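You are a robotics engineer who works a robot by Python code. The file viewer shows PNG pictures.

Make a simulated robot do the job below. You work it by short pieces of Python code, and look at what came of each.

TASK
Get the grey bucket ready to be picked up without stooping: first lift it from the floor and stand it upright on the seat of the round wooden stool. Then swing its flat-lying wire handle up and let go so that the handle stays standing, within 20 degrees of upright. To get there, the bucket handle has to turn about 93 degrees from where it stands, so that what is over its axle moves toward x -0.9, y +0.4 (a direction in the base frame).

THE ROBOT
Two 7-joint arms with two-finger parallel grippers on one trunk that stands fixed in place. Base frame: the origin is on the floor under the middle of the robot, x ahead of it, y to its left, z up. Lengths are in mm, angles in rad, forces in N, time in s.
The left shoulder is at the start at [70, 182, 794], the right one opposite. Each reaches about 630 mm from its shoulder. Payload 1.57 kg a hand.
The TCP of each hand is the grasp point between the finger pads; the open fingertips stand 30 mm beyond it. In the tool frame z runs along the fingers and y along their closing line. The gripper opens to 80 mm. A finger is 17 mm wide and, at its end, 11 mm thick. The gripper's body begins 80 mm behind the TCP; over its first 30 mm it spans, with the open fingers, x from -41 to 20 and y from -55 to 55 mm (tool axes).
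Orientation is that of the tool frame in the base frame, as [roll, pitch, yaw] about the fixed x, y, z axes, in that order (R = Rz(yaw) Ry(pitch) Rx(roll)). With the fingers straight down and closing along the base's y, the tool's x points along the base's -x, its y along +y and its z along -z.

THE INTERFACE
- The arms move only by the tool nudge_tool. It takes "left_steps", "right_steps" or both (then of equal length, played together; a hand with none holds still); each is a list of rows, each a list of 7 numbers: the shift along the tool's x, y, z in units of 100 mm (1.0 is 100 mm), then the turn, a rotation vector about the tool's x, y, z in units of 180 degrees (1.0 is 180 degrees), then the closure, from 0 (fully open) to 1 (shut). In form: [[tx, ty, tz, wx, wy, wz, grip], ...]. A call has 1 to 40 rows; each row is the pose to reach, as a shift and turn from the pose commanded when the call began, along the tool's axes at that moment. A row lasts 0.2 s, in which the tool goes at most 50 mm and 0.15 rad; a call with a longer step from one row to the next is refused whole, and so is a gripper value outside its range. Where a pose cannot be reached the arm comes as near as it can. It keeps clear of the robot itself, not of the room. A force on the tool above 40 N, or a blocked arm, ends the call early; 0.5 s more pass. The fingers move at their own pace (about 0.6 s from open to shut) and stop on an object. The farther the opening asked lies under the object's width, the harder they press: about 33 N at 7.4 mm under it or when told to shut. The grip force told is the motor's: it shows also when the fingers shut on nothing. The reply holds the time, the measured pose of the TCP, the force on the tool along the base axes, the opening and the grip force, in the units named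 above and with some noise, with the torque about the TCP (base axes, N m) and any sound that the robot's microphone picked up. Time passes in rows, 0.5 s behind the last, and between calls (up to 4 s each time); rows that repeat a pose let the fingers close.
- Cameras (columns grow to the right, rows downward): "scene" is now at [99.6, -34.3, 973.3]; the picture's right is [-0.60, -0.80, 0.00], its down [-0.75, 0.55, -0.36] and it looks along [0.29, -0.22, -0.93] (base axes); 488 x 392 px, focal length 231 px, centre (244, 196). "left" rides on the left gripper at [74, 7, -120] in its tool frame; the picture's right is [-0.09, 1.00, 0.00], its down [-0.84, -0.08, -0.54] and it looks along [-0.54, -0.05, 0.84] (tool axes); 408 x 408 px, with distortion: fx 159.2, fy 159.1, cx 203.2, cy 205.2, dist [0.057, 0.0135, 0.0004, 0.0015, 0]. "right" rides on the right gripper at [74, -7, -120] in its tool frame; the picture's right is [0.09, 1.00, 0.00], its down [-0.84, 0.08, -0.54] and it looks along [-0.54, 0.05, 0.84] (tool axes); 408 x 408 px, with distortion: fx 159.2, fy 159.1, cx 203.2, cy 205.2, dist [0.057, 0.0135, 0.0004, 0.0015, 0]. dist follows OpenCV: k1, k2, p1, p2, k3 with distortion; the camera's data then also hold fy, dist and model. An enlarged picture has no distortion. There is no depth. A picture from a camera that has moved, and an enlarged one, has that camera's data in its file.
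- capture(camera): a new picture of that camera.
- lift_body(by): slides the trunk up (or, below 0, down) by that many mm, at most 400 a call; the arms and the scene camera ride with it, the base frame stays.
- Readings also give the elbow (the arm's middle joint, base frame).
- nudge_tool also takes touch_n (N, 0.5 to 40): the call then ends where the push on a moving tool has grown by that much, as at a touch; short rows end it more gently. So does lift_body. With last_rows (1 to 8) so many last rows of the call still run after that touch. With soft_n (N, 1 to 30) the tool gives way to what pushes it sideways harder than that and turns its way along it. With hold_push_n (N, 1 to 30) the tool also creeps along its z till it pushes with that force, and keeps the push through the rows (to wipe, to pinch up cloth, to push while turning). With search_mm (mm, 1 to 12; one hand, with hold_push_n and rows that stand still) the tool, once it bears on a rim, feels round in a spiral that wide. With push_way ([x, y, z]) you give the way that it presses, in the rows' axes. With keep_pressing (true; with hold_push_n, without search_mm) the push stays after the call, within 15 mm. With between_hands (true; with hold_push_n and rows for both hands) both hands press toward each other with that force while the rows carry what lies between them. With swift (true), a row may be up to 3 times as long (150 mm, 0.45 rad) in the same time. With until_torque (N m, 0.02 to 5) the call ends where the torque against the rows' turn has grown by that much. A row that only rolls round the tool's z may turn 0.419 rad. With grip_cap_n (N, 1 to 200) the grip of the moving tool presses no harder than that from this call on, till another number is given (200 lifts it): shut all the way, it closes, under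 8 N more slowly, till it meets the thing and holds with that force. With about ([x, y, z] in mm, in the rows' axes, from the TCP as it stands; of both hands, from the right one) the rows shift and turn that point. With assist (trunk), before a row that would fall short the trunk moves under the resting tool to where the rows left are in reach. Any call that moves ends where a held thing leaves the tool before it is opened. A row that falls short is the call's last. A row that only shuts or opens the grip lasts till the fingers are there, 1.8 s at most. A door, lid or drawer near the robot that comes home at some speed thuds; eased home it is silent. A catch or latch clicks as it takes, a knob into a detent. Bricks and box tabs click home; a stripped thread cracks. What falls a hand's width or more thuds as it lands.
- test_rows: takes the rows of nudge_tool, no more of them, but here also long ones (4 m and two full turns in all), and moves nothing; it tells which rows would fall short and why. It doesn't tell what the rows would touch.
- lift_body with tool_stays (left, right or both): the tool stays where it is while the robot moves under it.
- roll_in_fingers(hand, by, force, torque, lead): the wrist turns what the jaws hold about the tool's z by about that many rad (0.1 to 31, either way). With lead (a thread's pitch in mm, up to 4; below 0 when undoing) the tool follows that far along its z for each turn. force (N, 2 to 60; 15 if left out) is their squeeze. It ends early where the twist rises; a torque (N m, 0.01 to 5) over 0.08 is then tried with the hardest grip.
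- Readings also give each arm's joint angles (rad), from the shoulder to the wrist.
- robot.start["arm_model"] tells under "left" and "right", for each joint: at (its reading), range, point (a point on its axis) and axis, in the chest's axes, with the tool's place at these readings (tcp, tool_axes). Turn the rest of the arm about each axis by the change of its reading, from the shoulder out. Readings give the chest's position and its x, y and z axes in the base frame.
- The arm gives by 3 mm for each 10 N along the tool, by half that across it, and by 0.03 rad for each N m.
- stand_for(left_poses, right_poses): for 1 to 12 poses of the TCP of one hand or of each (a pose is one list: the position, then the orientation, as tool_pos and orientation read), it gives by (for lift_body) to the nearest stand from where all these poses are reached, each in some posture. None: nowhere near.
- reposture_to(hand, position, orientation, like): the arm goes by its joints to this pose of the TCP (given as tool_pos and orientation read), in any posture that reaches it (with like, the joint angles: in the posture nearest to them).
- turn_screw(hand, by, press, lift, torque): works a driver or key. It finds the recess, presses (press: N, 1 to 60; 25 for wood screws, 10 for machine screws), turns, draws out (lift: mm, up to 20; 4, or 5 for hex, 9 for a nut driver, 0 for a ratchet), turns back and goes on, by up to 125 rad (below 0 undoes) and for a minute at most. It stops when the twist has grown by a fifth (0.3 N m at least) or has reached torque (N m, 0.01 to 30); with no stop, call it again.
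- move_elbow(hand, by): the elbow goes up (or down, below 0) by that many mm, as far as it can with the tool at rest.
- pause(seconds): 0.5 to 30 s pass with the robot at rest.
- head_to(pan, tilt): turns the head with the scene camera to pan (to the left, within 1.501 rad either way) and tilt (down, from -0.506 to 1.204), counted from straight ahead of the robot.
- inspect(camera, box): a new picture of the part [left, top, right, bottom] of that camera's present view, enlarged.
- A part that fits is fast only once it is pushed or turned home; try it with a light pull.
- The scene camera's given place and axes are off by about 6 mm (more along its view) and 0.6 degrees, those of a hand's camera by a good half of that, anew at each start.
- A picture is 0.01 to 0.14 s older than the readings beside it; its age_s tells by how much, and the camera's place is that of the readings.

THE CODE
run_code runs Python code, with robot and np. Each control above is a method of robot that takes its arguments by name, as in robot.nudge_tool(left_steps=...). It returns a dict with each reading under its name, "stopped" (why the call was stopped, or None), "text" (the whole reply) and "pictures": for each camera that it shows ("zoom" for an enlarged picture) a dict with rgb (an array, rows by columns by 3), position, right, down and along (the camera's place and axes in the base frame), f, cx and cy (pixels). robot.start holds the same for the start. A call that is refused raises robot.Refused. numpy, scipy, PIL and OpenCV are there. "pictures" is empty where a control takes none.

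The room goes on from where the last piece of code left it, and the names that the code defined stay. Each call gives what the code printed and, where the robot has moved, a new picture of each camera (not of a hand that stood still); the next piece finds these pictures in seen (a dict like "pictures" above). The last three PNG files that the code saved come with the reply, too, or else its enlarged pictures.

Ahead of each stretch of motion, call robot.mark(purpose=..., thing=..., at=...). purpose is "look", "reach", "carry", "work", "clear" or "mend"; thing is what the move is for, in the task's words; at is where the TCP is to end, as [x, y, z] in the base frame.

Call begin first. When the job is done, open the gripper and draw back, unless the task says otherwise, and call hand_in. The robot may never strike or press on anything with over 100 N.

Request:
begin()

```text
The code runs in /workdir/runs/start0.
t: 0.0
left_tool_pos: [384.4, 224.1, 825.3]
left_orientation: [-3.14, -0.003, -3.138]
left_force: [0.7, 0.5, -0.4]
left_wrist_torque: [-0.01, -0.01, 0.02]
left_grip_width: 79.8
left_grasp_force: 0.0
left_joint angles: [2.433, 0.501, -2.051, 0.908, 2.171, -2.011, 0.36]
left_elbow: [209.9, 268.4, 941.7]
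right_tool_pos: [424.6, -166.5, 760.6]
right_orientation: [3.141, 0.001, 3.14]
right_force: [-0.5, 0.2, 0.0]
right_wrist_torque: [0.04, 0.0, 0.01]
right_grip_width: 79.9
right_grasp_force: 0.1
right_joint angles: [1.995, 0.417, -1.466, 0.955, -1.398, 2.012, -2.541]
right_elbow: [258.2, -249.5, 884.2]
trunk travel left (down, up): [-431.0, 509.0]
chest position: [2.6, 0.2, 794.8]
chest axes: [[1.0, 0.0, -0.003], [0.0, 1.0, -0.0002], [0.003, 0.0002, 1.0]]
head pan, tilt: [-0.637, 1.201]
at 0 s; pictures: scene, right, left
```

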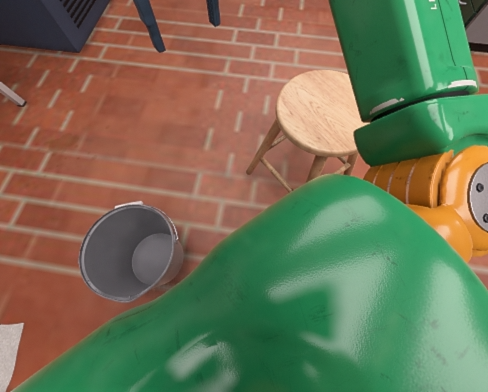

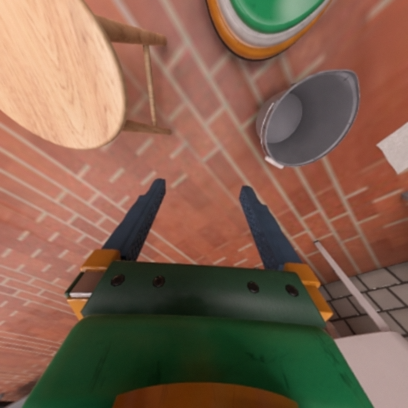

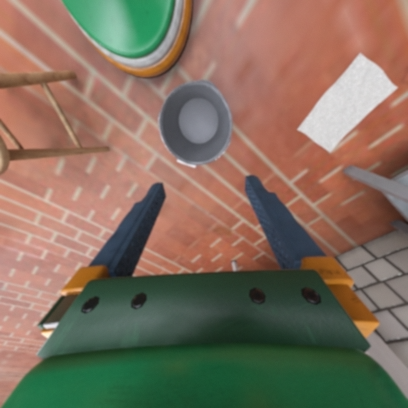

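```python
import json
S=robot.start
print(S.keys())
for k,v in S['pictures'].items():
    print(k,{a:b for a,b in v.items() if a!='rgb'})
print(S['arm_model'])
z1=robot.inspect(camera='scene',box=[65,185,200,315])
z2=robot.inspect(camera='left',box=[145,70,250,175])
z3=robot.inspect(camera='right',box=[245,60,370,185])
for z in (z1,z2,z3):
    print(z['text'])
    for k,v in z['pictures'].items():
        print(k,v['rgb'].shape,{a:b for a,b in v.items() if a!='rgb'})
```

```text
dict_keys(['stopped', 'text', 't', 'left_tool_pos', 'left_orientation', 'left_force', 'left_wrist_torque', 'left_grip_width', 'left_grasp_force', 'left_joint angles', 'left_elbow', 'right_tool_pos', 'right_orientation', 'right_force', 'right_wrist_torque', 'right_grip_width', 'right_grasp_force', 'right_joint angles', 'right_elbow', 'trunk travel left (down, up)', 'chest position', 'chest axes', 'head pan, tilt', 'pictures', 'arm_model'])
scene {'position': array([ 99.6, -34.3, 973.3]), 'right': array([-0.5952, -0.8036,  0.002 ]), 'down': array([-0.7501,  0.5547, -0.3602]), 'along': array([ 0.2883, -0.2159, -0.9329]), 'f': 231.4, 'cx': 244.0, 'cy': 196.0, 'age_s': 0.053}
right {'position': array([ 349.8, -173.1,  881.1]), 'right': array([-0.0894,  0.996 ,  0.0011]), 'down': array([0.8373, 0.0746, 0.5417]), 'along': array([ 0.5394,  0.0493, -0.8405]), 'f': 159.2, 'cx': 203.2, 'cy': 205.2, 'fy': 159.1, 'dist': array([0.057 , 0.0135, 0.0004, 0.0015, 0.    ]), 'model': 'radial', 'age_s': 0.026}
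left {'position': array([310.2, 230.8, 947.6]), 'right': array([ 8.94e-02,  9.96e-01, -6.00e-04]), 'down': array([ 0.837 , -0.0748,  0.5421]), 'along': array([ 0.5398, -0.049 , -0.8403]), 'f': 159.2, 'cx': 203.2, 'cy': 205.2, 'fy': 159.1, 'dist': array([0.057 , 0.0135, 0.0004, 0.0015, 0.    ]), 'model': 'radial', 'age_s': 0.026}
{'left': {'at': [2.43299, 0.50161, -2.05129, 0.90792, 2.17102, -2.01044, 0.36024], 'range': [[-1.15192, 2.96706], [-0.40143, 2.56563], [-2.56563, 2.56563], [0.03491, 2.51327], [-2.86234, 2.86234], [-2.00713, 2.00713], [-3.00197, 3.00197]], 'point': [[67.6, 129.6, 0.0], [67.6, 181.9, 0.0], [104.8, 213.4, 43.8], [205.8, 269.5, 146.4], [261.7, 268.2, 185.6], [377.6, 224.8, 244.6], [377.9, 224.7, 189.6]], 'axis': [[0.0, -1.0, -0.0002], [-0.7612, -0.0001, 0.6485], [-0.5686, -0.4808, -0.6675], [0.5308, 0.4055, -0.7442], [-0.8452, 0.317, -0.4302], [-0.3506, -0.9365, -0.0013], [-0.0052, 0.0006, 1.0]], 'slides': [False, False, False, False, False, False, False], 'tcp': [378.7, 224.6, 34.6], 'tool_axes': [[-1.0, -0.0021, -0.0052], [-0.0021, 1.0, -0.0006], [0.0052, -0.0006, -1.0]]}, 'right': {'at': [1.99474, 0.41644, -1.46677, 0.95557, -1.39749, 2.01149, -2.54172], 'range': [[-1.15192, 2.96706], [-0.40143, 2.56563], [-2.56563, 2.56563], [0.03491, 2.51327], [-2.86234, 2.86234], [-2.00713, 2.00713], [-3.00197, 3.00197]], 'point': [[67.6, -129.9, 0.0], [67.6, -182.2, 0.0], [122.1, -208.7, 24.8], [256.6, -250.2, 88.5], [315.7, -236.5, 119.9], [417.7, -166.7, 179.2], [418.1, -166.6, 124.2]], 'axis': [[0.0, -1.0, -0.0002], [0.4141, 0.0002, -0.9102], [0.8324, -0.4046, 0.3787], [-0.4501, -0.0952, 0.8879], [0.7444, 0.5092, 0.432], [-0.5635, 0.8261, -0.0028], [0.0065, 0.001, -1.0]], 'slides': [False, False, False, False, False, False, False], 'tcp': [419.1, -166.5, -30.8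], 'tool_axes': [[-1.0, 0.0014, -0.0065], [0.0013, 1.0, 0.001], [0.0065, 0.001, -1.0]]}}
3.02 times; it has an f, cx and cy of its own
zoom (392, 488, 3) {'position': array([ 99.6, -34.3, 973.3]), 'right': array([-0.5952, -0.8036,  0.002 ]), 'down': array([-0.7501,  0.5547, -0.3602]), 'along': array([ 0.2883, -0.2159, -0.9329]), 'f': 697.7, 'cx': 580.2, 'cy': 33.2, 'age_s': 0.053}
3.92 times; it has an f, cx and cy of its own
zoom (408, 408, 3) {'position': array([310.2, 230.8, 947.6]), 'right': array([ 8.94e-02,  9.96e-01, -6.00e-04]), 'down': array([ 0.837 , -0.0748,  0.5421]), 'along': array([ 0.5398, -0.049 , -0.8403]), 'f': 623.9, 'cx': 226.1, 'cy': 516.8, 'age_s': 0.026}
3.44 times; it has an f, cx and cy of its own
zoom (408, 408, 3) {'position': array([ 349.8, -173.1,  881.1]), 'right': array([-0.0894,  0.996 ,  0.0011]), 'down': array([0.8373, 0.0746, 0.5417]), 'along': array([ 0.5394,  0.0493, -0.8405]), 'f': 547.0, 'cx': -131.0, 'cy': 472.9, 'age_s': 0.026}
at 0 s; pictures: 002_zoom.png, 003_zoom.png, 004_zoom.png
```

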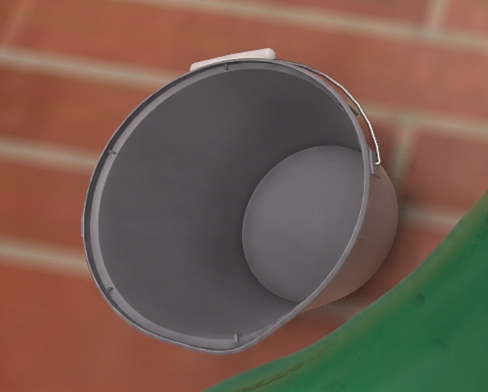

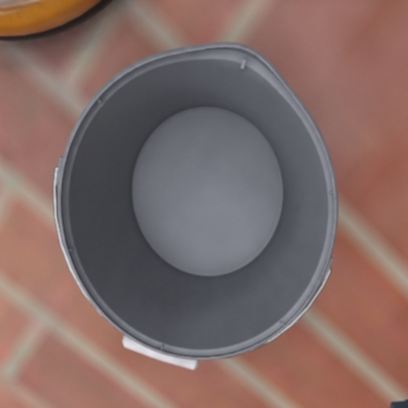

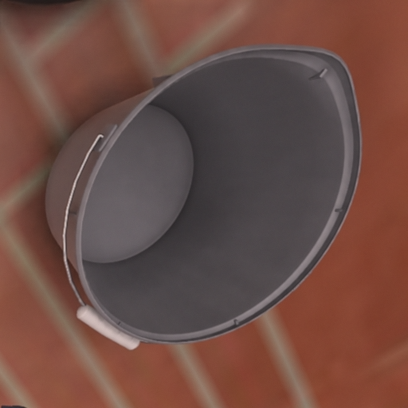

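```python
import cv2
from PIL import Image, ImageDraw
from scipy.spatial.transform import Rotation as Rot
from scipy.optimize import least_squares
Zs,Zl,Zr=[z['pictures']['zoom'] for z in (z1,z2,z3)]
def ray(p,u,v):
    fy=p.get('fy',p['f'])
    if 'dist' in p and p['dist'] is not None:
        K=np.array([[p['f'],0,p['cx']],[0,fy,p['cy']],[0,0,1]])
        x,y=cv2.undistortPoints(np.array([[[u,v]]],float),K,np.array(p['dist']))[0,0]
    else:
        x,y=(u-p['cx'])/p['f'],(v-p['cy'])/fy
    d=np.array(p['along'])+x*np.array(p['right'])+y*np.array(p['down'])
    return np.array(p['position'],float),d/np.linalg.norm(d)
def proj(p,P):
    P=np.atleast_2d(P)-np.array(p['position'])
    x=P@p['right'];y=P@p['down'];z=P@p['along']
    x=x/z;y=y/z
    if 'dist' in p and p['dist'] is not None:
        k1,k2,p1,p2,k3=p['dist'];r2=x*x+y*y
        s=1+k1*r2+k2*r2**2+k3*r2**3
        x,y=x*s+2*p1*x*y+p2*(r2+2*x*x),y*s+p1*(r2+2*y*y)+2*p2*x*y
    return np.c_[p['cx']+p['f']*x,p['cy']+p.get('fy',p['f'])*y]
def tri(obs):
    A=np.zeros((3,3));b=np.zeros(3);rs=[]
    for p,u,v in obs:
        o,d=ray(p,u,v);M=np.eye(3)-np.outer(d,d);A+=M;b+=M@o;rs.append((o,M))
    X=np.linalg.solve(A,b)
    return X,[round(float(np.linalg.norm(M@(X-o))),1) for o,M in rs]
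def onz(p,u,v,z):
    o,d=ray(p,u,v);return o+d*(z-o[2])/d[2]
def save(p,name,scale=2,pts=None):
    im=Image.fromarray(np.asarray(p['rgb']).astype(np.uint8));im=im.resize((im.width*scale,im.height*scale),Image.LANCZOS)
    dr=ImageDraw.Draw(im)
    if pts:
        for P,c in pts:
            for u,v in proj(p,P):
                u=(u+.5)*scale;v=(v+.5)*scale
                dr.ellipse([u-1,v-1,u+1,v+1],fill=c)
    im.save(name)
np.set_printoptions(precision=3,suppress=True)
print('grip end A',tri([(Zs,273,53),(Zl,124,342),(Zr,81,311)]))
print('grip end B',tri([(Zs,192,68),(Zl,196,364),(Zr,137,344)]))
print('pivot R',tri([(Zs,378,163),(Zl,56,169),(Zr,101,136)]))
print('spout rib',tri([(Zs,108,291),(Zl,244,64),(Zr,321,74)]))
print('rib',tri([(Zs,236,338),(Zl,101,102)]))
Zs2=robot.inspect(camera='scene',box=[235,55,385,200])['pictures']['zoom']
Zr2=robot.inspect(camera='right',box=[0,0,185,165])['pictures']['zoom']
Zl2=robot.inspect(camera='left',box=[0,55,125,185])['pictures']['zoom']
save(Zs2,'a.png');save(Zr2,'b.png');save(Zl2,'c.png')
```

```text
grip end A (array([517.494,  91.496, 231.456]), [5.2, 2.9, 3.7])
grip end B (array([550.487, 170.966, 235.807]), [4.6, 2.7, 3.0])
pivot R (array([339.844,  57.391, 235.531]), [4.3, 0.9, 4.1])
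spout rib (array([297.424, 231.809, 360.454]), [47.8, 23.6, 51.4])
rib (array([261.094, 161.249, 428.613]), [37.9, 37.9])
at 0 s; pictures: a.png, b.png, c.png
```

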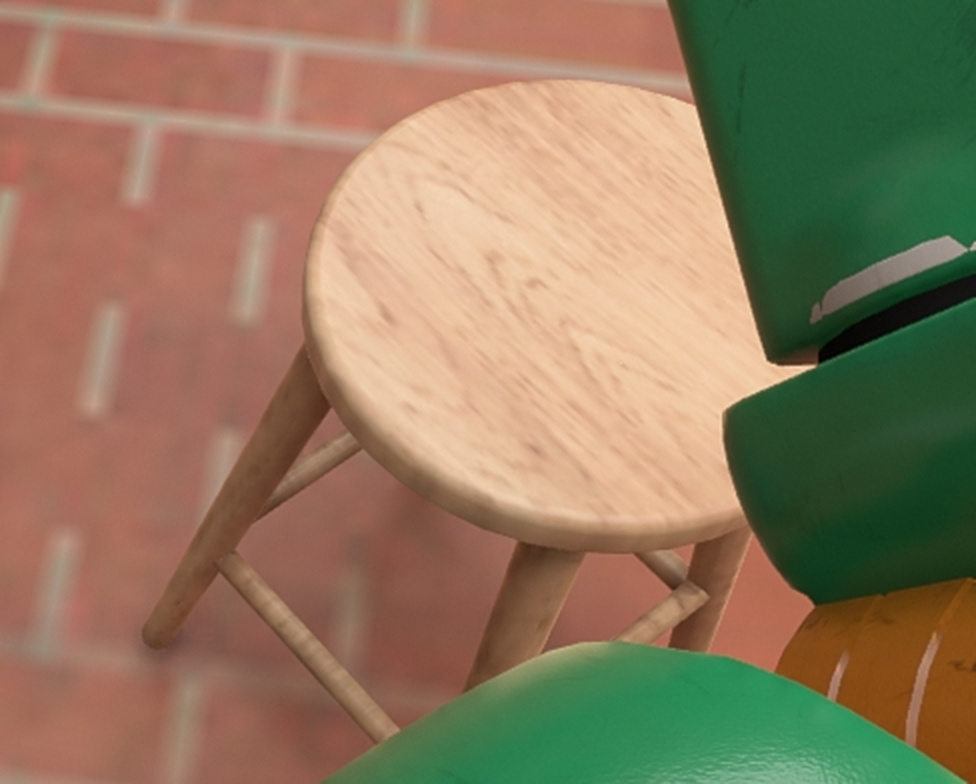

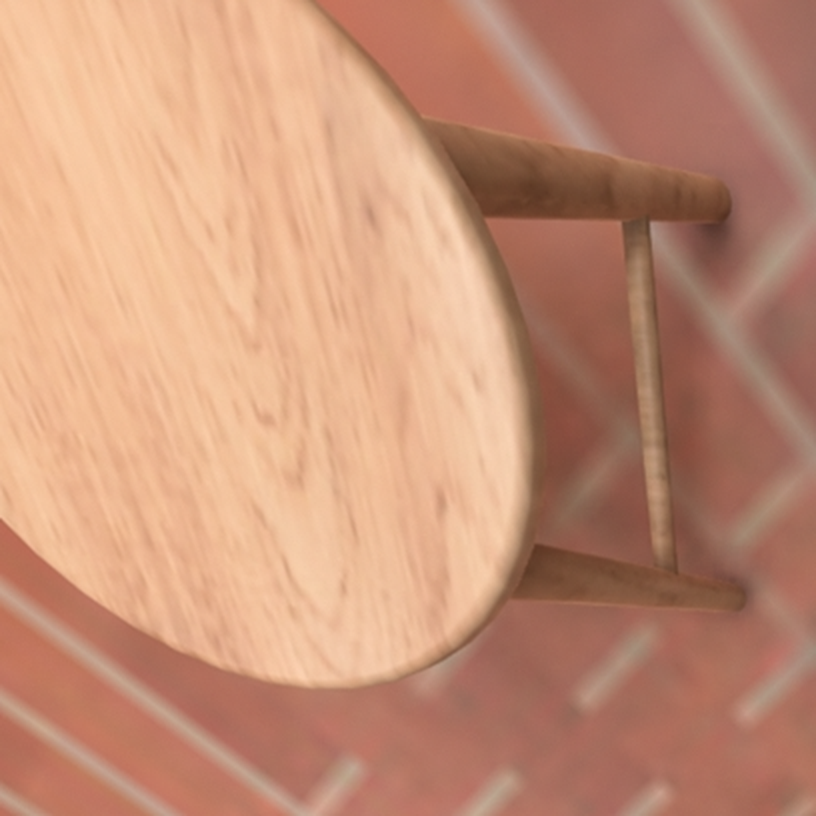

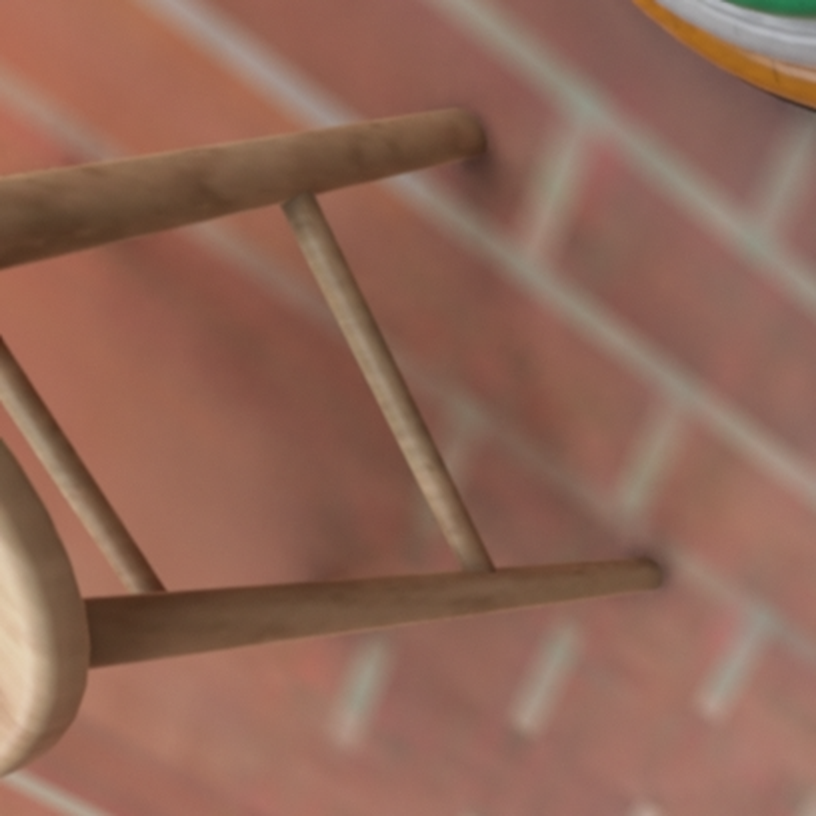

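```python
def fitcirc(obs,x0):
    def res(x):
        r=[]
        for p,pts in obs:
            for u,v in pts:
                P=onz(p,u,v,x[2]);r.append(np.hypot(P[0]-x[0],P[1]-x[1])-x[3])
        return r
    s=least_squares(res,x0);return s.x,np.round(s.fun,1)
def circ(x,n=90):
    a=np.linspace(0,2*np.pi,n);return np.c_[x[0]+x[3]*np.cos(a),x[1]+x[3]*np.sin(a),np.full(n,x[2])]
h=lambda L:[(u/2-.25,v/2-.25) for u,v in L]
st,r=fitcirc([(Zs2,h([(690,103),(620,84),(560,79),(480,88),(400,121),(340,178),(312,250),(320,330),(370,420),(450,480),(540,518),(620,527),(700,515)])),
 (Zr2,h([(310,0),(380,70),(440,150),(495,260),(525,380),(528,480),(505,580),(440,658),(340,687),(240,675),(120,617),(0,520)]))],[350,-400,450,150])
print(st,r)
print('knot',tri([(Zs2,535/2,287/2),(Zr2,265/2,418/2)]),tri([(Zs2,410/2,401/2),(Zr2,371/2,212/2)]),tri([(Zs2,377/2,327/2),(Zr2,441/2,503/2)]))
print('foot',tri([(Zs2,157/2,638/2),(Zr2,738/2,597/2),(Zl2,655/2,574/2)]))
save(Zs,'a.png');save(Zl,'b.png');save(Zr,'c.png')
```

```text
[ 333.438 -484.07   467.948  141.409] [  8.4   5.    1.7  -2.4  -6.4  -9.5 -11.  -11.2  -7.4  -5.5  -0.9   0.9
   1.6  -6.5  -1.7   2.6   6.3   7.9   9.   11.2  11.2   7.1   3.3  -3.9
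  -9.7]
knot (array([ 360.288, -488.055,  431.396]), [11.1, 11.1]) (array([ 300.877, -345.845,  525.278]), [9.6, 9.6]) (array([ 389.894, -405.631,  433.644]), [6.9, 6.9])
foot (array([ 497.056, -343.376,  -31.163]), [13.7, 11.0, 4.5])
at 0 s; pictures: a.png, b.png, c.png
```

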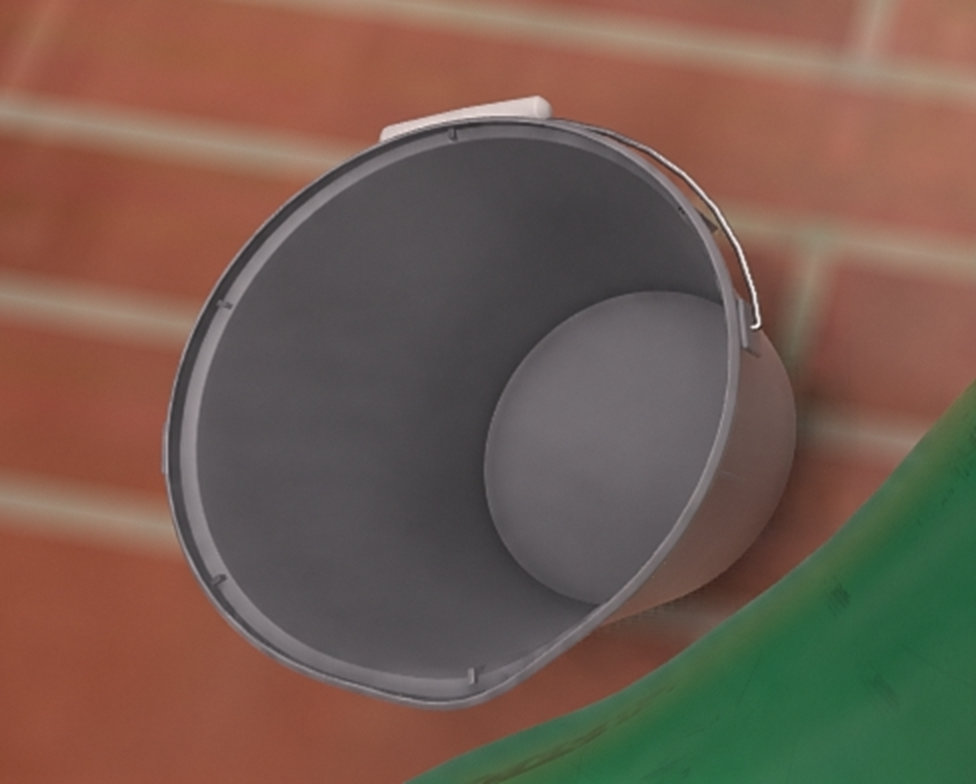

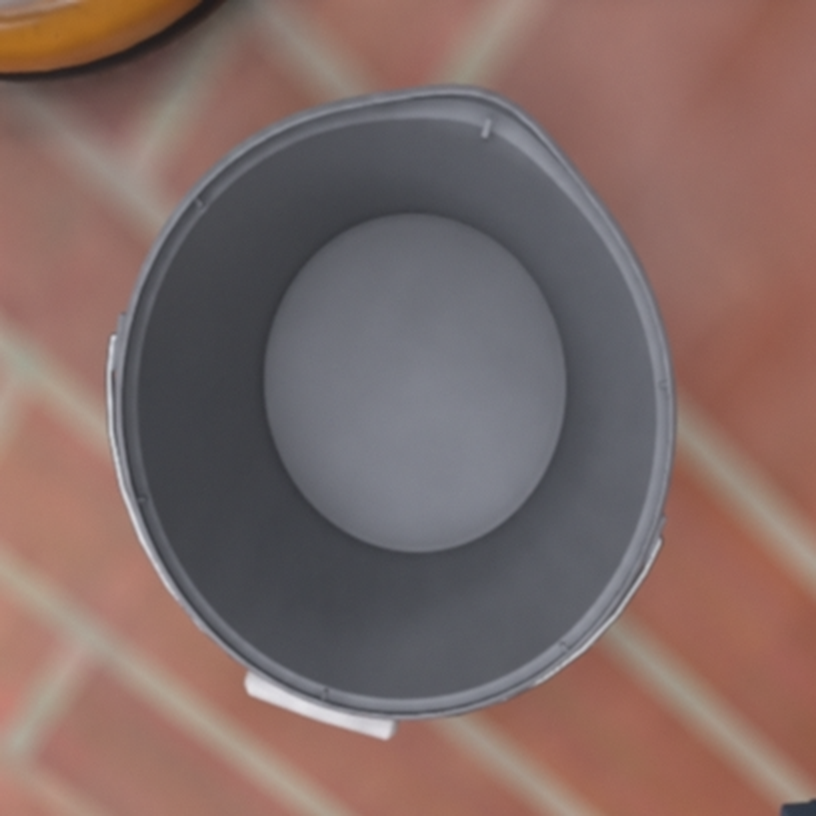

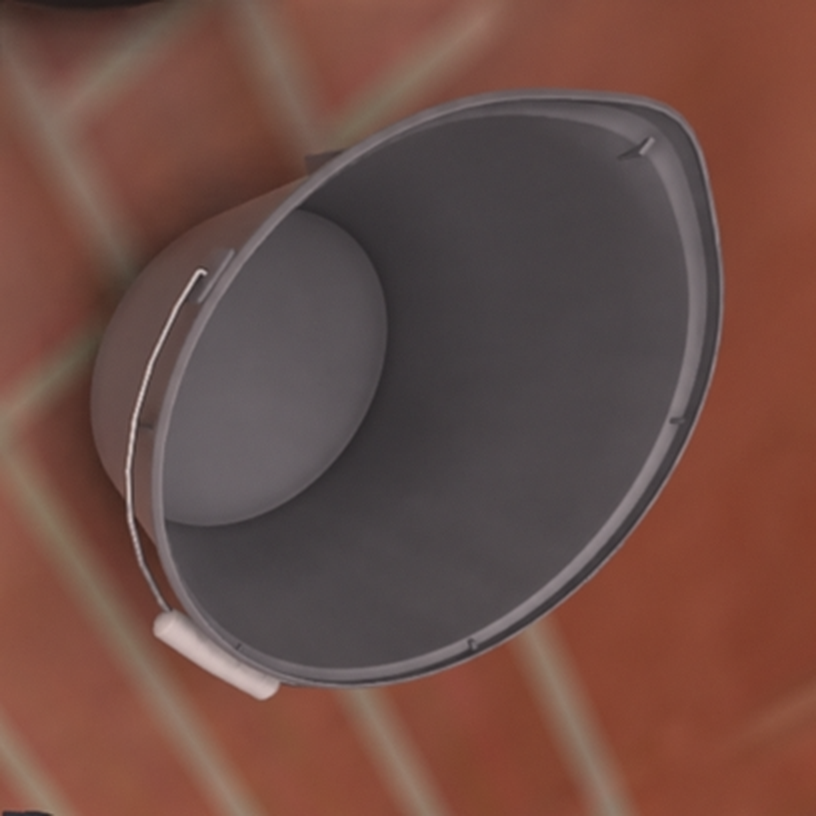

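```python
cams={'s':[Zs,Zs2],'l':[Zl,Zl2],'r':[Zr,Zr2]}
pts={
'rib0':[('s',0,473,675),('l',0,487,128),('r',0,646,147)],
'rib1':[('s',0,217,580),('l',0,662,384),('r',0,678,421)],
'rib2':[('s',0,224,304),('l',0,563,647),('r',0,472,644)],
'rib3':[('s',0,453,133),('l',0,326,692),('r',0,238,648)],
'rib4':[('s',0,682,210),('l',0,142,499)],
'pivR':[('s',0,757,327),('l',0,112,338),('r',0,202,271)],
'gA':[('s',0,545,106),('l',0,249,684),('r',0,163,623)],
'gB':[('s',0,385,138),('l',0,392,729),('r',0,272,688)],
'k1':[('s',1,535,287),('r',1,265,418)],
'k3':[('s',1,377,327),('r',1,441,503)],
'foot1':[('s',1,157,636),('r',1,736,597),('l',1,652,574)],
'foot2':[('r',1,720,200),('l',1,472,133)],
'j1':[('s',1,225,562),('r',1,665,570),('l',1,480,570)],
'j2':[('r',1,636,220),('l',1,298,202)],
}
circs={
'rim':[('s',0,[(170,440),(190,340),(250,246),(330,174),(420,130),(500,119),(590,133),(660,172),(712,240),(738,330),(728,430),(690,520),(640,585),(200,565),(178,510)]),
       ('l',0,[(122,400),(135,300),(185,200),(250,138),(675,420),(660,520),(610,612),(520,690),(420,717),(300,694),(210,628),(150,540),(127,470)]),
       ('r',0,[(155,470),(175,370),(230,262),(310,178),(400,122),(158,550),(200,630),(300,684),(400,681),(500,644),(600,570),(680,460)])],
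'bot':[('s',0,[(485,460),(505,385),(570,318),(650,291),(710,298),(500,530),(550,585)]),
       ('l',0,[(265,380),(310,260),(415,213),(520,260),(566,380),(520,505),(415,551),(310,503)]),
       ('r',0,[(300,209),(360,245),(387,330),(365,420),(300,495),(210,525)])],
'seat':[('s',1,[(690,103),(620,84),(560,79),(480,88),(400,121),(340,178),(312,250),(320,330),(370,420),(450,480),(540,518),(620,527),(700,515)]),
        ('r',1,[(310,0),(380,70),(440,150),(495,260),(525,380),(528,480),(505,580),(440,658),(340,687),(240,675),(120,617),(0,520)])]}
def adj(p,x):
    q=dict(p);R=Rot.from_rotvec(x[3:6]).as_matrix()
    q['position']=p['position']+x[:3]
    for k in('right','down','along'):q[k]=R@p[k]
    return q
names=list(pts)
x0=np.r_[np.zeros(18),np.concatenate([tri([(cams[c][i],u/2,v/2) for c,i,u,v in pts[n]])[0] for n in names]),[395,190,250,140],[395,190,5,105],[333,-484,460,145]]
def unpack(x):
    C={c:[adj(p,x[6*j:6*j+6]) for p in cams[c]] for j,c in enumerate('slr')}
    P={n:x[18+3*i:21+3*i] for i,n in enumerate(names)}
    o=18+3*len(names)
    K={n:x[o+4*i:o+4*i+4] for i,n in enumerate(circs)}
    return C,P,K
def res(x):
    C,P,K=unpack(x);r=[]
    for j,s in enumerate((1,.6,.6)):
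        r+=list(x[6*j:6*j+3]/(5*s))+list(x[6*j+3:6*j+6]/(0.009*s))
    for n in names:
        for c,i,u,v in pts[n]:
            r+=list((proj(C[c][i],P[n])[0]-[u/2,v/2])/1.2)
    r+=[P['foot1'][2]/4,P['foot2'][2]/4,(K['bot'][2]-5)/3,(K['bot'][0]-K['rim'][0]),(K['bot'][1]-K['rim'][1])]
    for n in circs:
        k=K[n]
        for c,i,L in circs[n]:
            for u,v in L:
                Q=onz(C[c][i],u/2,v/2,k[2]);r.append((np.hypot(Q[0]-k[0],Q[1]-k[1])-k[3])/(3 if n=='seat' else 1.5))
    return r
s=least_squares(res,x0,loss='soft_l1',x_scale=np.r_[([1]*3+[.002]*3)*3,np.ones(len(x0)-18)])
C,P,K=unpack(s.x);camadj=s.x[:18].reshape(3,6)
print(camadj,s.cost)
for n in P:print(n,P[n])
print(K)
print('pivL',onz(C['l'][0],662/2,541/2,P['pivR'][2]))
print('spout',onz(C['l'][0],497/2,95/2,K['rim'][2]))
print(np.round(s.fun,1))
save(robot.inspect(camera='scene',box=[135,190,195,250])['pictures']['zoom'],'a.png')
save(robot.inspect(camera='right',box=[248,90,298,175])['pictures']['zoom'],'b.png')
save(robot.inspect(camera='scene',box=[70,235,150,310])['pictures']['zoom'],'c.png')
```

```text
[[  6.138  -1.45  -13.281   0.008  -0.005   0.011]
 [  0.931  -0.044  -0.349  -0.005   0.005  -0.   ]
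 [ -3.526   0.554   4.491  -0.002   0.     -0.001]] 26.955898653246344
rib0 [271.591 245.965 253.878]
rib1 [381.393 325.254 254.618]
rib2 [505.181 270.914 255.032]
rib3 [519.84  136.541 253.995]
rib4 [409.813  57.608 258.352]
pivR [337.717  57.247 248.349]
gA [512.83   92.386 242.226]
gB [546.249 170.471 243.372]
k1 [ 359.659 -471.044  444.177]
k3 [ 388.17  -395.858  440.59 ]
foot1 [ 490.986 -331.854   -0.276]
foot2 [ 183.079 -336.779   -0.253]
j1 [ 448.044 -361.895  156.211]
j2 [ 227.228 -366.61   156.29 ]
{'rim': array([396.55 , 191.913, 258.348, 139.611]), 'bot': array([396.671, 192.229,   4.833, 101.505]), 'seat': array([ 339.091, -484.033,  456.178,  141.467])}
pivL [456.229 325.328 248.349]
spout [259.971 251.219 258.348]
[ 1.2 -0.3 -2.7  0.9 -0.6  1.2  0.3 -0.  -0.1 -0.9  0.9 -0.  -1.2  0.2
  1.5 -0.3  0.1 -0.2  0.   0.2 -0.   0.5  0.  -0.3  1.  -0.6  0.7  0.1
  0.6 -0.   0.8 -0.4  0.4 -0.3  0.6  0.4  0.7  0.6 -0.2  0.5  0.6  0.5
  0.  -0.2  0.1 -0.2  0.2 -0.9  0.5 -0.   0.1 -0.5 -0.2 -0.  -0.1 -1.
 -0.2  0.6  0.3  0.  -0.  -0.6  0.2  1.4 -0.7  0.3 -0.6 -0.   3.1 -0.4
  1.5  0.2 -0.5  0.2 -0.4  0.3 -0.2 -0.3  0.1 -0.1 -0.1  0.1  0.4 -0.6
  0.4 -0.4  0.3  0.  -0.  -0.2  0.   0.2 -0.1 -0.1 -0.1  0.1  0.3 -0.3
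  0.8 -0.2 -0.1  0.6 -0.1 -0.   0.3 -0.2  0.  -0.2 -0.   0.  -1.9 -1.2
 -1.  -0.2  0.6  1.  -0.8 -0.2 -0.6  0.4  0.3 -0.1 -0.9 -0.5 -0.4 -0.8
 -0.3  0.8  0.6  0.1  0.7  0.8  0.3 -0.3  0.3  1.4  1.  -0.3  0.4 -0.7
 -0.5  0.7 -0.8 -0.5 -0.4 -0.5 -0.2  0.6  0.2  0.2  0.2  0.6  0.4  0.1
 -0.2  0.7  0.7 -0.8  0.2  0.  -0.2 -0.3 -0.4 -0.5 -0.7 -0.9 -0.3 -0.5
  0.1 -0.1 -0.7 -0.4  0.2  0.8  0.9  0.4  0.1  0.4  0.6  0.3  0.5  0.
  0.2]
at 0 s; pictures: a.png, b.png, c.png
```

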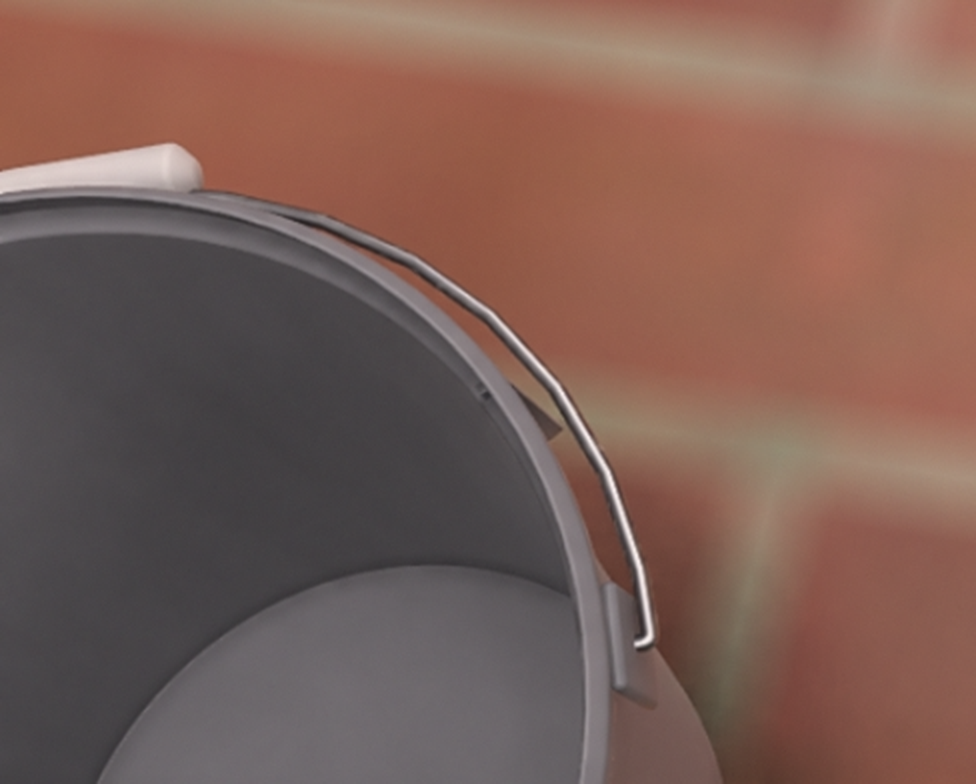

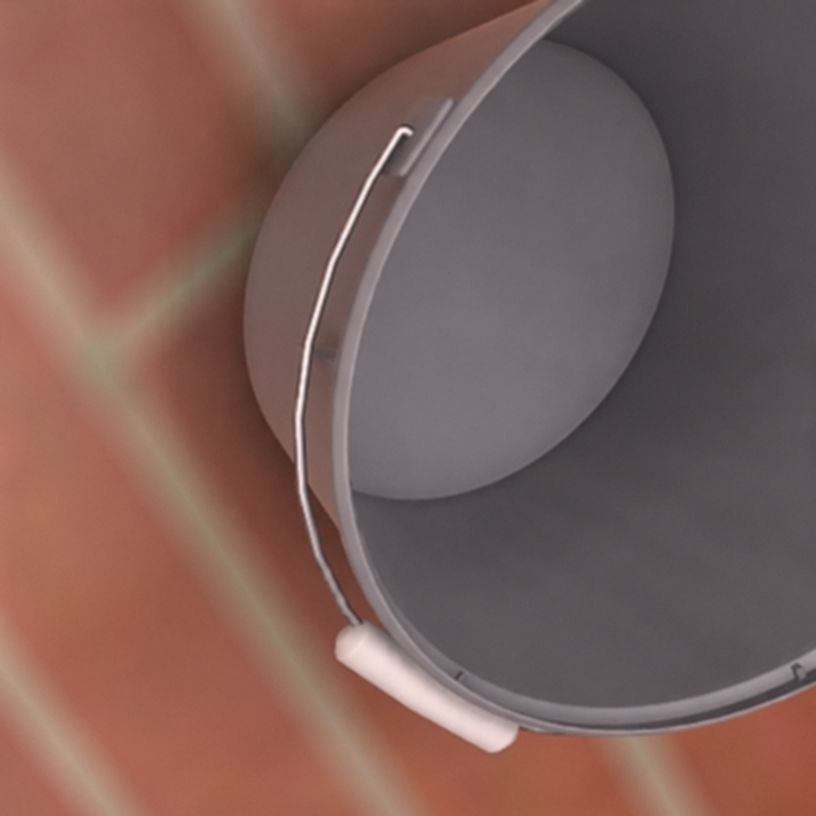

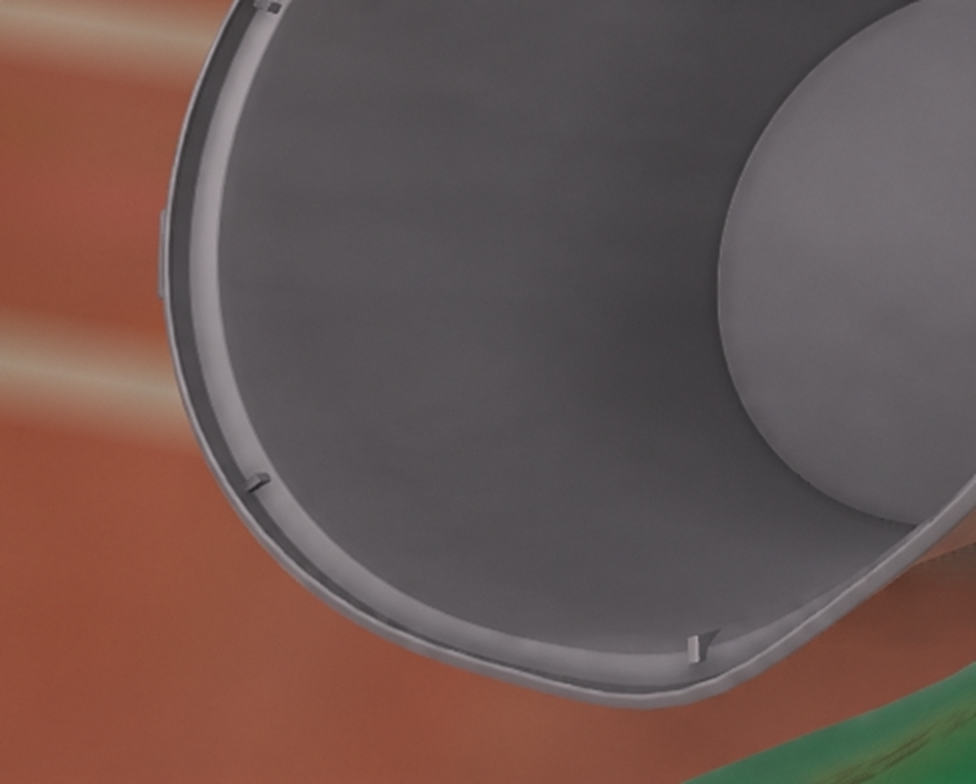

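```python
AM=S['arm_model']['right']
q_at=np.array(AM['at']);rng=np.array(AM['range']);JP=np.array(AM['point']);JA=np.array(AM['axis']);JA/=np.linalg.norm(JA,axis=1)[:,None]
def fk(q):
    R=np.eye(3);t=np.zeros(3);pts=[]
    for i in range(7):
        pts.append(R@JP[i]+t)
        Ri=Rot.from_rotvec(JA[i]*(q[i]-q_at[i])).as_matrix()
        t=R@(JP[i]-Ri@JP[i])+t;R=R@Ri
    return R@np.array(AM['tcp'])+t,R@np.array(AM['tool_axes']).T,np.array(pts)
d2r=np.radians
def e(a):return np.array([np.cos(d2r(a)),np.sin(d2r(a)),0])
Z=np.array([0,0,1.])
def rot(ax,deg):return Rot.from_rotvec(np.array(ax)/np.linalg.norm(ax)*d2r(deg)).as_matrix()
def rimpose(c,zrim,th,lean,depth=18,taper=7.5,r=135.5):
    rad=e(th);tan=e(th+90)
    up=Z*np.cos(d2r(taper))+rad*np.sin(d2r(taper))
    y=-(rad*np.cos(d2r(taper))-Z*np.sin(d2r(taper)))
    z=-(up*np.cos(d2r(lean))+tan*np.sin(d2r(lean)))
    return np.r_[c[:2],zrim]+rad*r-up*depth,np.c_[np.cross(y,z),y,z]
def hpose(H,hd,ang,phi,rg=150,back=20,side=1,toff=0):
    # H hinge centre, hd bearing of the flat handle, ang its rise, phi tool's obliquity toward the robot-side pivot
    u0=e(hd);t=e(hd-90);u=u0*np.cos(d2r(ang))+Z*np.sin(d2r(ang))
    z=-(u*np.cos(d2r(phi))+t*np.sin(d2r(phi)))
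    x=side*(u*np.sin(d2r(phi))-t*np.cos(d2r(phi)))
    return H+u*rg+t*toff-z*back,np.c_[x,np.cross(z,x),z]
def p6(p,R):return list(map(float,p))+list(map(float,Rot.from_matrix(R).as_euler('xyz')))
def meas(r,h='right'):return np.array(r[h+'_tool_pos'],float),Rot.from_euler('xyz',r[h+'_orientation']).as_matrix()
def mkrows(cur,poses,g):
    p0,R0=cur;g=np.broadcast_to(g,len(poses))
    return [list(map(float,np.r_[R0.T@(p-p0)/100,Rot.from_matrix(R0.T@R).as_rotvec()/np.pi,gi])) for (p,R),gi in zip(poses,g)]
B0=np.array([396.6,192.,0]);ST=np.array([339,-486,450.])
for th in(-131.5,-160):
  for lean in(0,15,30):
    print(th,lean,robot.stand_for(right_poses=[p6(*rimpose(B0,260,th,lean))])['text'])
for hd in(170,185,200,215,230):
  for phi in (0,25,45,60):
    print(hd,phi,[robot.stand_for(right_poses=[p6(*hpose(ST+Z*248,hd,a,phi,side=sd)) for a in(-3,30,60,90)])['text'] for sd in(1,-1)])
pl=S['pictures']['left'];ps=S['pictures']['scene']
print([onz(pl,u,v,30) for u,v in[(150,78),(185,50),(193,10),(110,62)]],onz(ps,478,52,0))
```

```text
-131.5 0 by: -300.0
-131.5 15 by: -300.0
-131.5 30 by: -400.0
-160 0 by: None
-160 15 by: -300.0
-160 30 by: -300.0
170 0 ['by: None', 'by: None']
170 25 ['by: 200.0', 'by: 200.0']
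170 45 ['by: 200.0', 'by: 200.0']
170 60 ['by: 200.0', 'by: 200.0']
185 0 ['by: None', 'by: None']
185 25 ['by: 100.0', 'by: 100.0']
185 45 ['by: 0.0', 'by: 0.0']
185 60 ['by: 200.0', 'by: 200.0']
200 0 ['by: None', 'by: None']
200 25 ['by: None', 'by: None']
200 45 ['by: 0.0', 'by: 0.0']
200 60 ['by: 0.0', 'by: 0.0']
215 0 ['by: None', 'by: None']
215 25 ['by: None', 'by: None']
215 45 ['by: 0.0', 'by: 0.0']
215 60 ['by: 0.0', 'by: 0.0']
230 0 ['by: None', 'by: None']
230 25 ['by: None', 'by: None']
230 45 ['by: None', 'by: None']
230 60 ['by: 0.0', 'by: 0.0']
[array([215.176,   3.14 ,  30.   ]), array([144.598, 169.969,  30.   ]), array([ 53.272, 214.901,  30.   ]), array([ 158.565, -146.279,   30.   ])] [  310.585 -1926.181     0.   ]
at 0 s; pictures: scene
```

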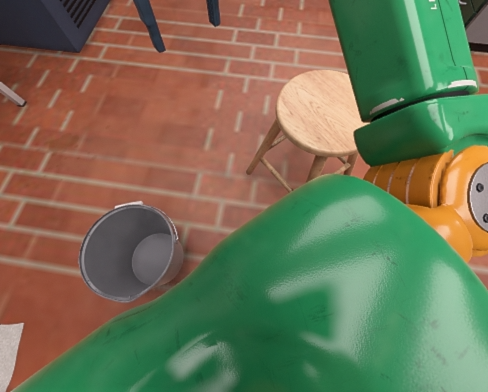

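```python
mid=rng.mean(1);half=(rng[:,1]-rng[:,0])/2
def ik(p,R,q0,ch,w=0.02,wm=0.0):
    pc=p-np.array([2.6,0.2,ch])
    def f(q):
        a,Ra,_=fk(q);return np.r_[(a-pc)/100,Rot.from_matrix(Ra@R.T).as_rotvec(),w*(q-q0),0.01*((q-mid)/half)**7]
    s=least_squares(f,np.clip(q0,rng[:,0]+1e-3,rng[:,1]-1e-3),bounds=(rng[:,0],rng[:,1]))
    return s.x,np.linalg.norm(s.fun[:6])
def interp(a,b,n,ease=True):
    out=[];rv=Rot.from_matrix(b[1]@a[1].T).as_rotvec()
    for i in range(1,n+1):
        s=i/n
        if ease:s=s*s*(3-2*s)
        out.append((a[0]+(b[0]-a[0])*s,Rot.from_rotvec(rv*s).as_matrix()@a[1]))
    return out
cur=meas(S)
for lean in (10,20):
    G=rimpose(B0,260,-131.5,lean)
    pre=(G[0]-G[1][:,2]*100+Z*400,G[1]);g2=(G[0]+Z*400,G[1])
    path=interp(cur,pre,10)+interp(pre,g2,4)
    print(lean,G[0],robot.test_rows(right_steps=mkrows(cur,path,0.3))['text'])
    q=q_at.copy()
    for p,R in path:q,er=ik(p,R,q,794.8)
    print(q,round(er,4),fk(q)[2][[3,5]])
    for hd in (185,200):
        D=hd-360+23.8
        qq=q.copy();cp=[]
        for s_ in np.linspace(0,1,17)[1:]:
            sh=np.array([70,-182,0]);a=49+(-48.5-49)*s_;rr=496+(406-496)*s_
            c=sh+e(a)*rr
            ps_=rimpose(c,660+90*min(1,s_*3),-131.5+D*s_,lean);cp.append(ps_)
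            qq,er=ik(*ps_,qq,794.8)
            if int(s_*16)%4==0:print('  ',hd,round(s_,2),ps_[0],qq,round(er,4),fk(qq)[2][3])
        print(robot.test_rows(right_steps=mkrows(cur,path+cp,0.3))['text'])
```

```text
10 [308.372  92.276 242.154] every row is in reach
[ 2.034 -0.075 -1.868  1.469 -0.97   1.121 -1.052] 0.0 [[ 263.654 -144.636   91.262]
 [ 315.245   47.669   52.393]]
   185 0.25 [369.602  -9.425 709.654] [ 2.25   0.28  -1.953  1.55  -0.907  1.238 -0.669] 0.0001 [ 240.222 -222.566  129.415]
   185 0.5 [ 402.463 -119.376  732.154] [ 2.374  0.545 -2.094  1.582 -0.989  1.341 -0.255] 0.0001 [ 211.824 -278.936  134.23 ]
   185 0.75 [ 404.591 -236.563  732.154] [ 2.428  0.816 -2.171  1.591 -1.18   1.498  0.17 ] 0.0001 [ 183.549 -328.661  115.242]
   185 1.0 [ 368.296 -356.183  732.154] [ 2.492  1.101 -2.184  1.527 -1.407  1.741  0.516] 0.0001 [ 147.335 -368.604   84.095]
right hand would fall short: row 29, 30 (row 29: the arm would meet the robot's body; short by 15.0 mm and 2.932 rad; another posture of the arm reaches the last pose; with assist the robot looks for a place from which the rows are in reach)
   200 0.25 [371.499 -17.929 709.654] [ 2.234  0.315 -1.944  1.549 -0.913  1.259 -0.758] 0.0001 [ 240.994 -229.986  125.807]
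   200 0.5 [ 395.56  -135.367  732.154] [ 2.371  0.638 -2.072  1.624 -1.004  1.371 -0.41 ] 0.0001 [ 205.28  -296.592  127.022]
   200 0.75 [ 382.153 -249.899  732.154] [ 2.467  0.97  -2.134  1.709 -1.207  1.547 -0.018] 0.0001 [ 163.444 -351.648  101.376]
   200 1.0 [ 333.68  -353.033  732.154] [ 2.583  1.298 -2.117  1.748 -1.435  1.842  0.327] 0.0001 [ 118.235 -387.338   59.42 ]
every row is in reach
20 [308.372  92.276 242.154] every row is in reach
[ 1.951  0.008 -1.863  1.427 -0.858  1.102 -1.22 ] 0.0 [[ 272.689 -162.465   75.673]
 [ 342.537   25.171   42.993]]
   185 0.25 [369.602  -9.425 709.654] [ 2.217  0.413 -1.963  1.615 -0.841  1.121 -0.77 ] 0.0001 [ 238.645 -250.929  119.149]
   185 0.5 [ 402.463 -119.376  732.154] [ 2.403  0.709 -2.112  1.727 -1.002  1.18  -0.274] 0.0001 [ 195.775 -309.822  124.338]
   185 0.75 [ 404.591 -236.563  732.154] [ 2.484  0.993 -2.158  1.795 -1.286  1.377  0.234] 0.0001 [ 159.544 -354.957   99.385]
   185 1.0 [ 368.296 -356.183  732.154] [ 2.527  1.27  -2.109  1.775 -1.557  1.699  0.611] 0.0001 [ 124.647 -385.079   61.337]
right hand would fall short: row 29, 30 (row 29: the arm would meet the robot's body; short by 15.0 mm and 2.967 rad; another posture of the arm reaches the last pose; with assist the robot looks for a place from which the rows are in reach)
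   200 0.25 [371.499 -17.929 709.654] [ 2.192  0.439 -1.946  1.589 -0.837  1.164 -0.869] 0.0001 [ 239.99  -256.246  113.909]
   200 0.5 [ 395.56  -135.367  732.154] [ 2.377  0.798 -2.075  1.725 -0.992  1.242 -0.461] 0.0001 [ 190.361 -324.851  112.945]
   200 0.75 [ 382.153 -249.899  732.154] [ 2.495  1.155 -2.095  1.857 -1.275  1.453 -0.01 ] 0.0001 [ 140.086 -374.189   77.859]
   200 1.0 [ 333.68  -353.033  732.154] [ 2.559  1.477 -1.978  1.933 -1.538  1.808  0.353] 0.0001 [  97.392 -397.685   29.247]
every row is in reach
at 0 s; pictures: scene
```

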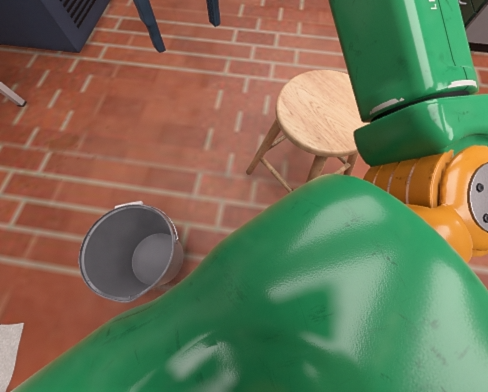

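```python
H=ST+Z*248
for ch in (795,850):
 for hd in (190,200):
  rel=rimpose(ST,710,hd-107.7,15)
  q0,er=ik(*rel,np.array([2.5,1.2,-2.1,1.7,-1.4,1.7,.35]),ch)
  for phi in (35,45):
   for sd in (1,-1):
    up=(rel[0]-rel[1][:,2]*85,rel[1])
    pre=hpose(H,hd,-3,phi,back=85,side=sd)
    path=interp(rel,up,3)+interp(up,pre,12)+[hpose(H,hd,a,phi,side=sd) for a in np.linspace(-3,90,8)]+[hpose(H,hd,90,phi,back=100,side=sd)]
    q=q0.copy();Q=[];E=[]
    for p,R in path:
        q,er=ik(p,R,q,ch);Q.append(q);E.append(er)
    Q=np.array(Q)
    print(ch,hd,phi,sd,'err',round(max(E),3),int(np.argmax(E)),'marg',np.minimum(Q-rng[:,0],rng[:,1]-Q).min(0).round(2),'travel',np.abs(np.diff(Q,axis=0)).sum().round(1),'q',Q[15].round(2),fk(Q[15])[2][3].round())
```

```text
795 190 35 1 err 0.402 14 marg [0.   0.   0.49 0.3  0.96 0.   1.6 ] travel 18.8 q [ 2.97  2.57 -1.14  1.55 -1.6   1.84  0.6 ] [  29. -318. -168.]
795 190 35 -1 err 0.448 12 marg [0.   0.   0.45 0.   0.96 0.   0.45] travel 25.3 q [ 2.97  2.57 -1.14  1.55 -1.6   1.84 -2.54] [  29. -318. -168.]
795 190 45 1 err 0.586 14 marg [0.   0.   0.49 0.14 0.8  0.   1.48] travel 18.2 q [ 2.97  2.57 -1.16  1.76 -1.73  1.84  0.83] [  29. -318. -168.]
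795 190 45 -1 err 1.786 14 marg [0.   0.   0.   0.   0.   0.   0.47] travel 32.0 q [ 1.48  2.57 -1.69  2.51 -2.86  0.92 -0.13] [-103. -320.   13.]
795 200 35 1 err 0.111 15 marg [0.   0.   0.25 0.53 0.92 0.   1.94] travel 18.7 q [ 2.97  2.57 -1.19  1.39 -1.54  1.72  0.45] [  30. -319. -168.]
795 200 35 -1 err 0.199 11 marg [0.   0.   0.25 0.   0.92 0.   0.31] travel 23.9 q [ 2.97  2.57 -1.19  1.39 -1.54  1.72 -2.69] [  30. -319. -168.]
795 200 45 1 err 0.271 15 marg [0.   0.   0.23 0.42 0.78 0.   1.8 ] travel 15.0 q [ 2.97  2.57 -1.19  1.48 -1.61  1.71  0.55] [  30. -319. -168.]
795 200 45 -1 err 0.956 8 marg [0.   0.   0.   0.   0.78 0.   0.41] travel 20.2 q [ 2.97  2.57 -1.19  1.49 -1.61  1.71 -2.59] [  30. -319. -168.]
850 190 35 1 err 0.489 12 marg [0.   0.   0.24 0.23 0.85 0.   1.62] travel 17.4 q [ 2.97  2.57 -1.12  1.07 -1.57  1.88  0.13] [  29. -318. -168.]
850 190 35 -1 err 0.67 11 marg [0.   0.   0.24 0.   0.85 0.   0.  ] travel 21.6 q [ 2.97  2.57 -1.12  1.08 -1.57  1.88 -3.  ] [  29. -318. -168.]
850 190 45 1 err 0.701 13 marg [0.   0.   0.44 0.09 0.69 0.   1.34] travel 21.6 q [ 2.97  2.57 -1.12  1.08 -1.58  1.86  0.14] [  29. -318. -168.]
850 190 45 -1 err 0.797 12 marg [0.   0.   0.44 0.   0.69 0.   0.  ] travel 25.0 q [ 2.97  2.57 -1.12  1.09 -1.58  1.86 -3.  ] [  29. -318. -168.]
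850 200 35 1 err 0.147 15 marg [0.   0.   0.26 0.4  0.83 0.   1.81] travel 15.1 q [ 2.97  2.57 -1.19  1.07 -1.55  1.76  0.13] [  30. -318. -168.]
850 200 35 -1 err 0.419 10 marg [0.   0.   0.26 0.   0.83 0.   0.  ] travel 19.6 q [ 2.97  2.57 -1.19  1.08 -1.55  1.76 -3.  ] [  30. -318. -168.]
850 200 45 1 err 0.332 12 marg [0.   0.   0.21 0.32 0.71 0.   1.6 ] travel 15.2 q [ 2.97  2.57 -1.18  1.08 -1.56  1.74  0.14] [  30. -318. -168.]
850 200 45 -1 err 0.524 11 marg [0.   0.   0.21 0.   0.71 0.   0.  ] travel 19.7 q [ 2.97  2.57 -1.18  1.08 -1.56  1.74 -3.  ] [  30. -318. -168.]
at 0 s; pictures: none, as the robot has not moved
```

```python
def axes(q):
    R=np.eye(3);A=[]
    for i in range(7):
        A.append(R@JA[i]);R=R@Rot.from_rotvec(JA[i]*(q[i]-q_at[i])).as_matrix()
    return np.array(A)
print(axes(np.zeros(7)));print(fk(np.zeros(7)))
```

```text
[[ 0.    -1.    -0.   ]
 [-1.     0.    -0.003]
 [ 0.003  0.    -1.   ]
 [-0.    -1.    -0.   ]
 [ 0.003  0.    -1.   ]
 [-0.    -1.    -0.   ]
 [ 0.003  0.    -1.   ]]
(array([  69.366, -182.086, -629.986]), array([[-1.   ,  0.   ,  0.003],
       [ 0.   ,  1.   ,  0.   ],
       [-0.003,  0.   , -1.   ]]), array([[  67.6  , -129.9  ,    0.   ],
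       [  67.61 , -182.2  ,   -0.015],
       [  67.817, -182.196,  -65.494],
       [  90.663, -182.125, -218.295],
       [  68.455, -182.08 , -282.896],
       [  68.782, -182.07 , -419.982],
       [  68.892, -182.069, -474.983]]))
at 0 s; pictures: none, as the robot has not moved
```

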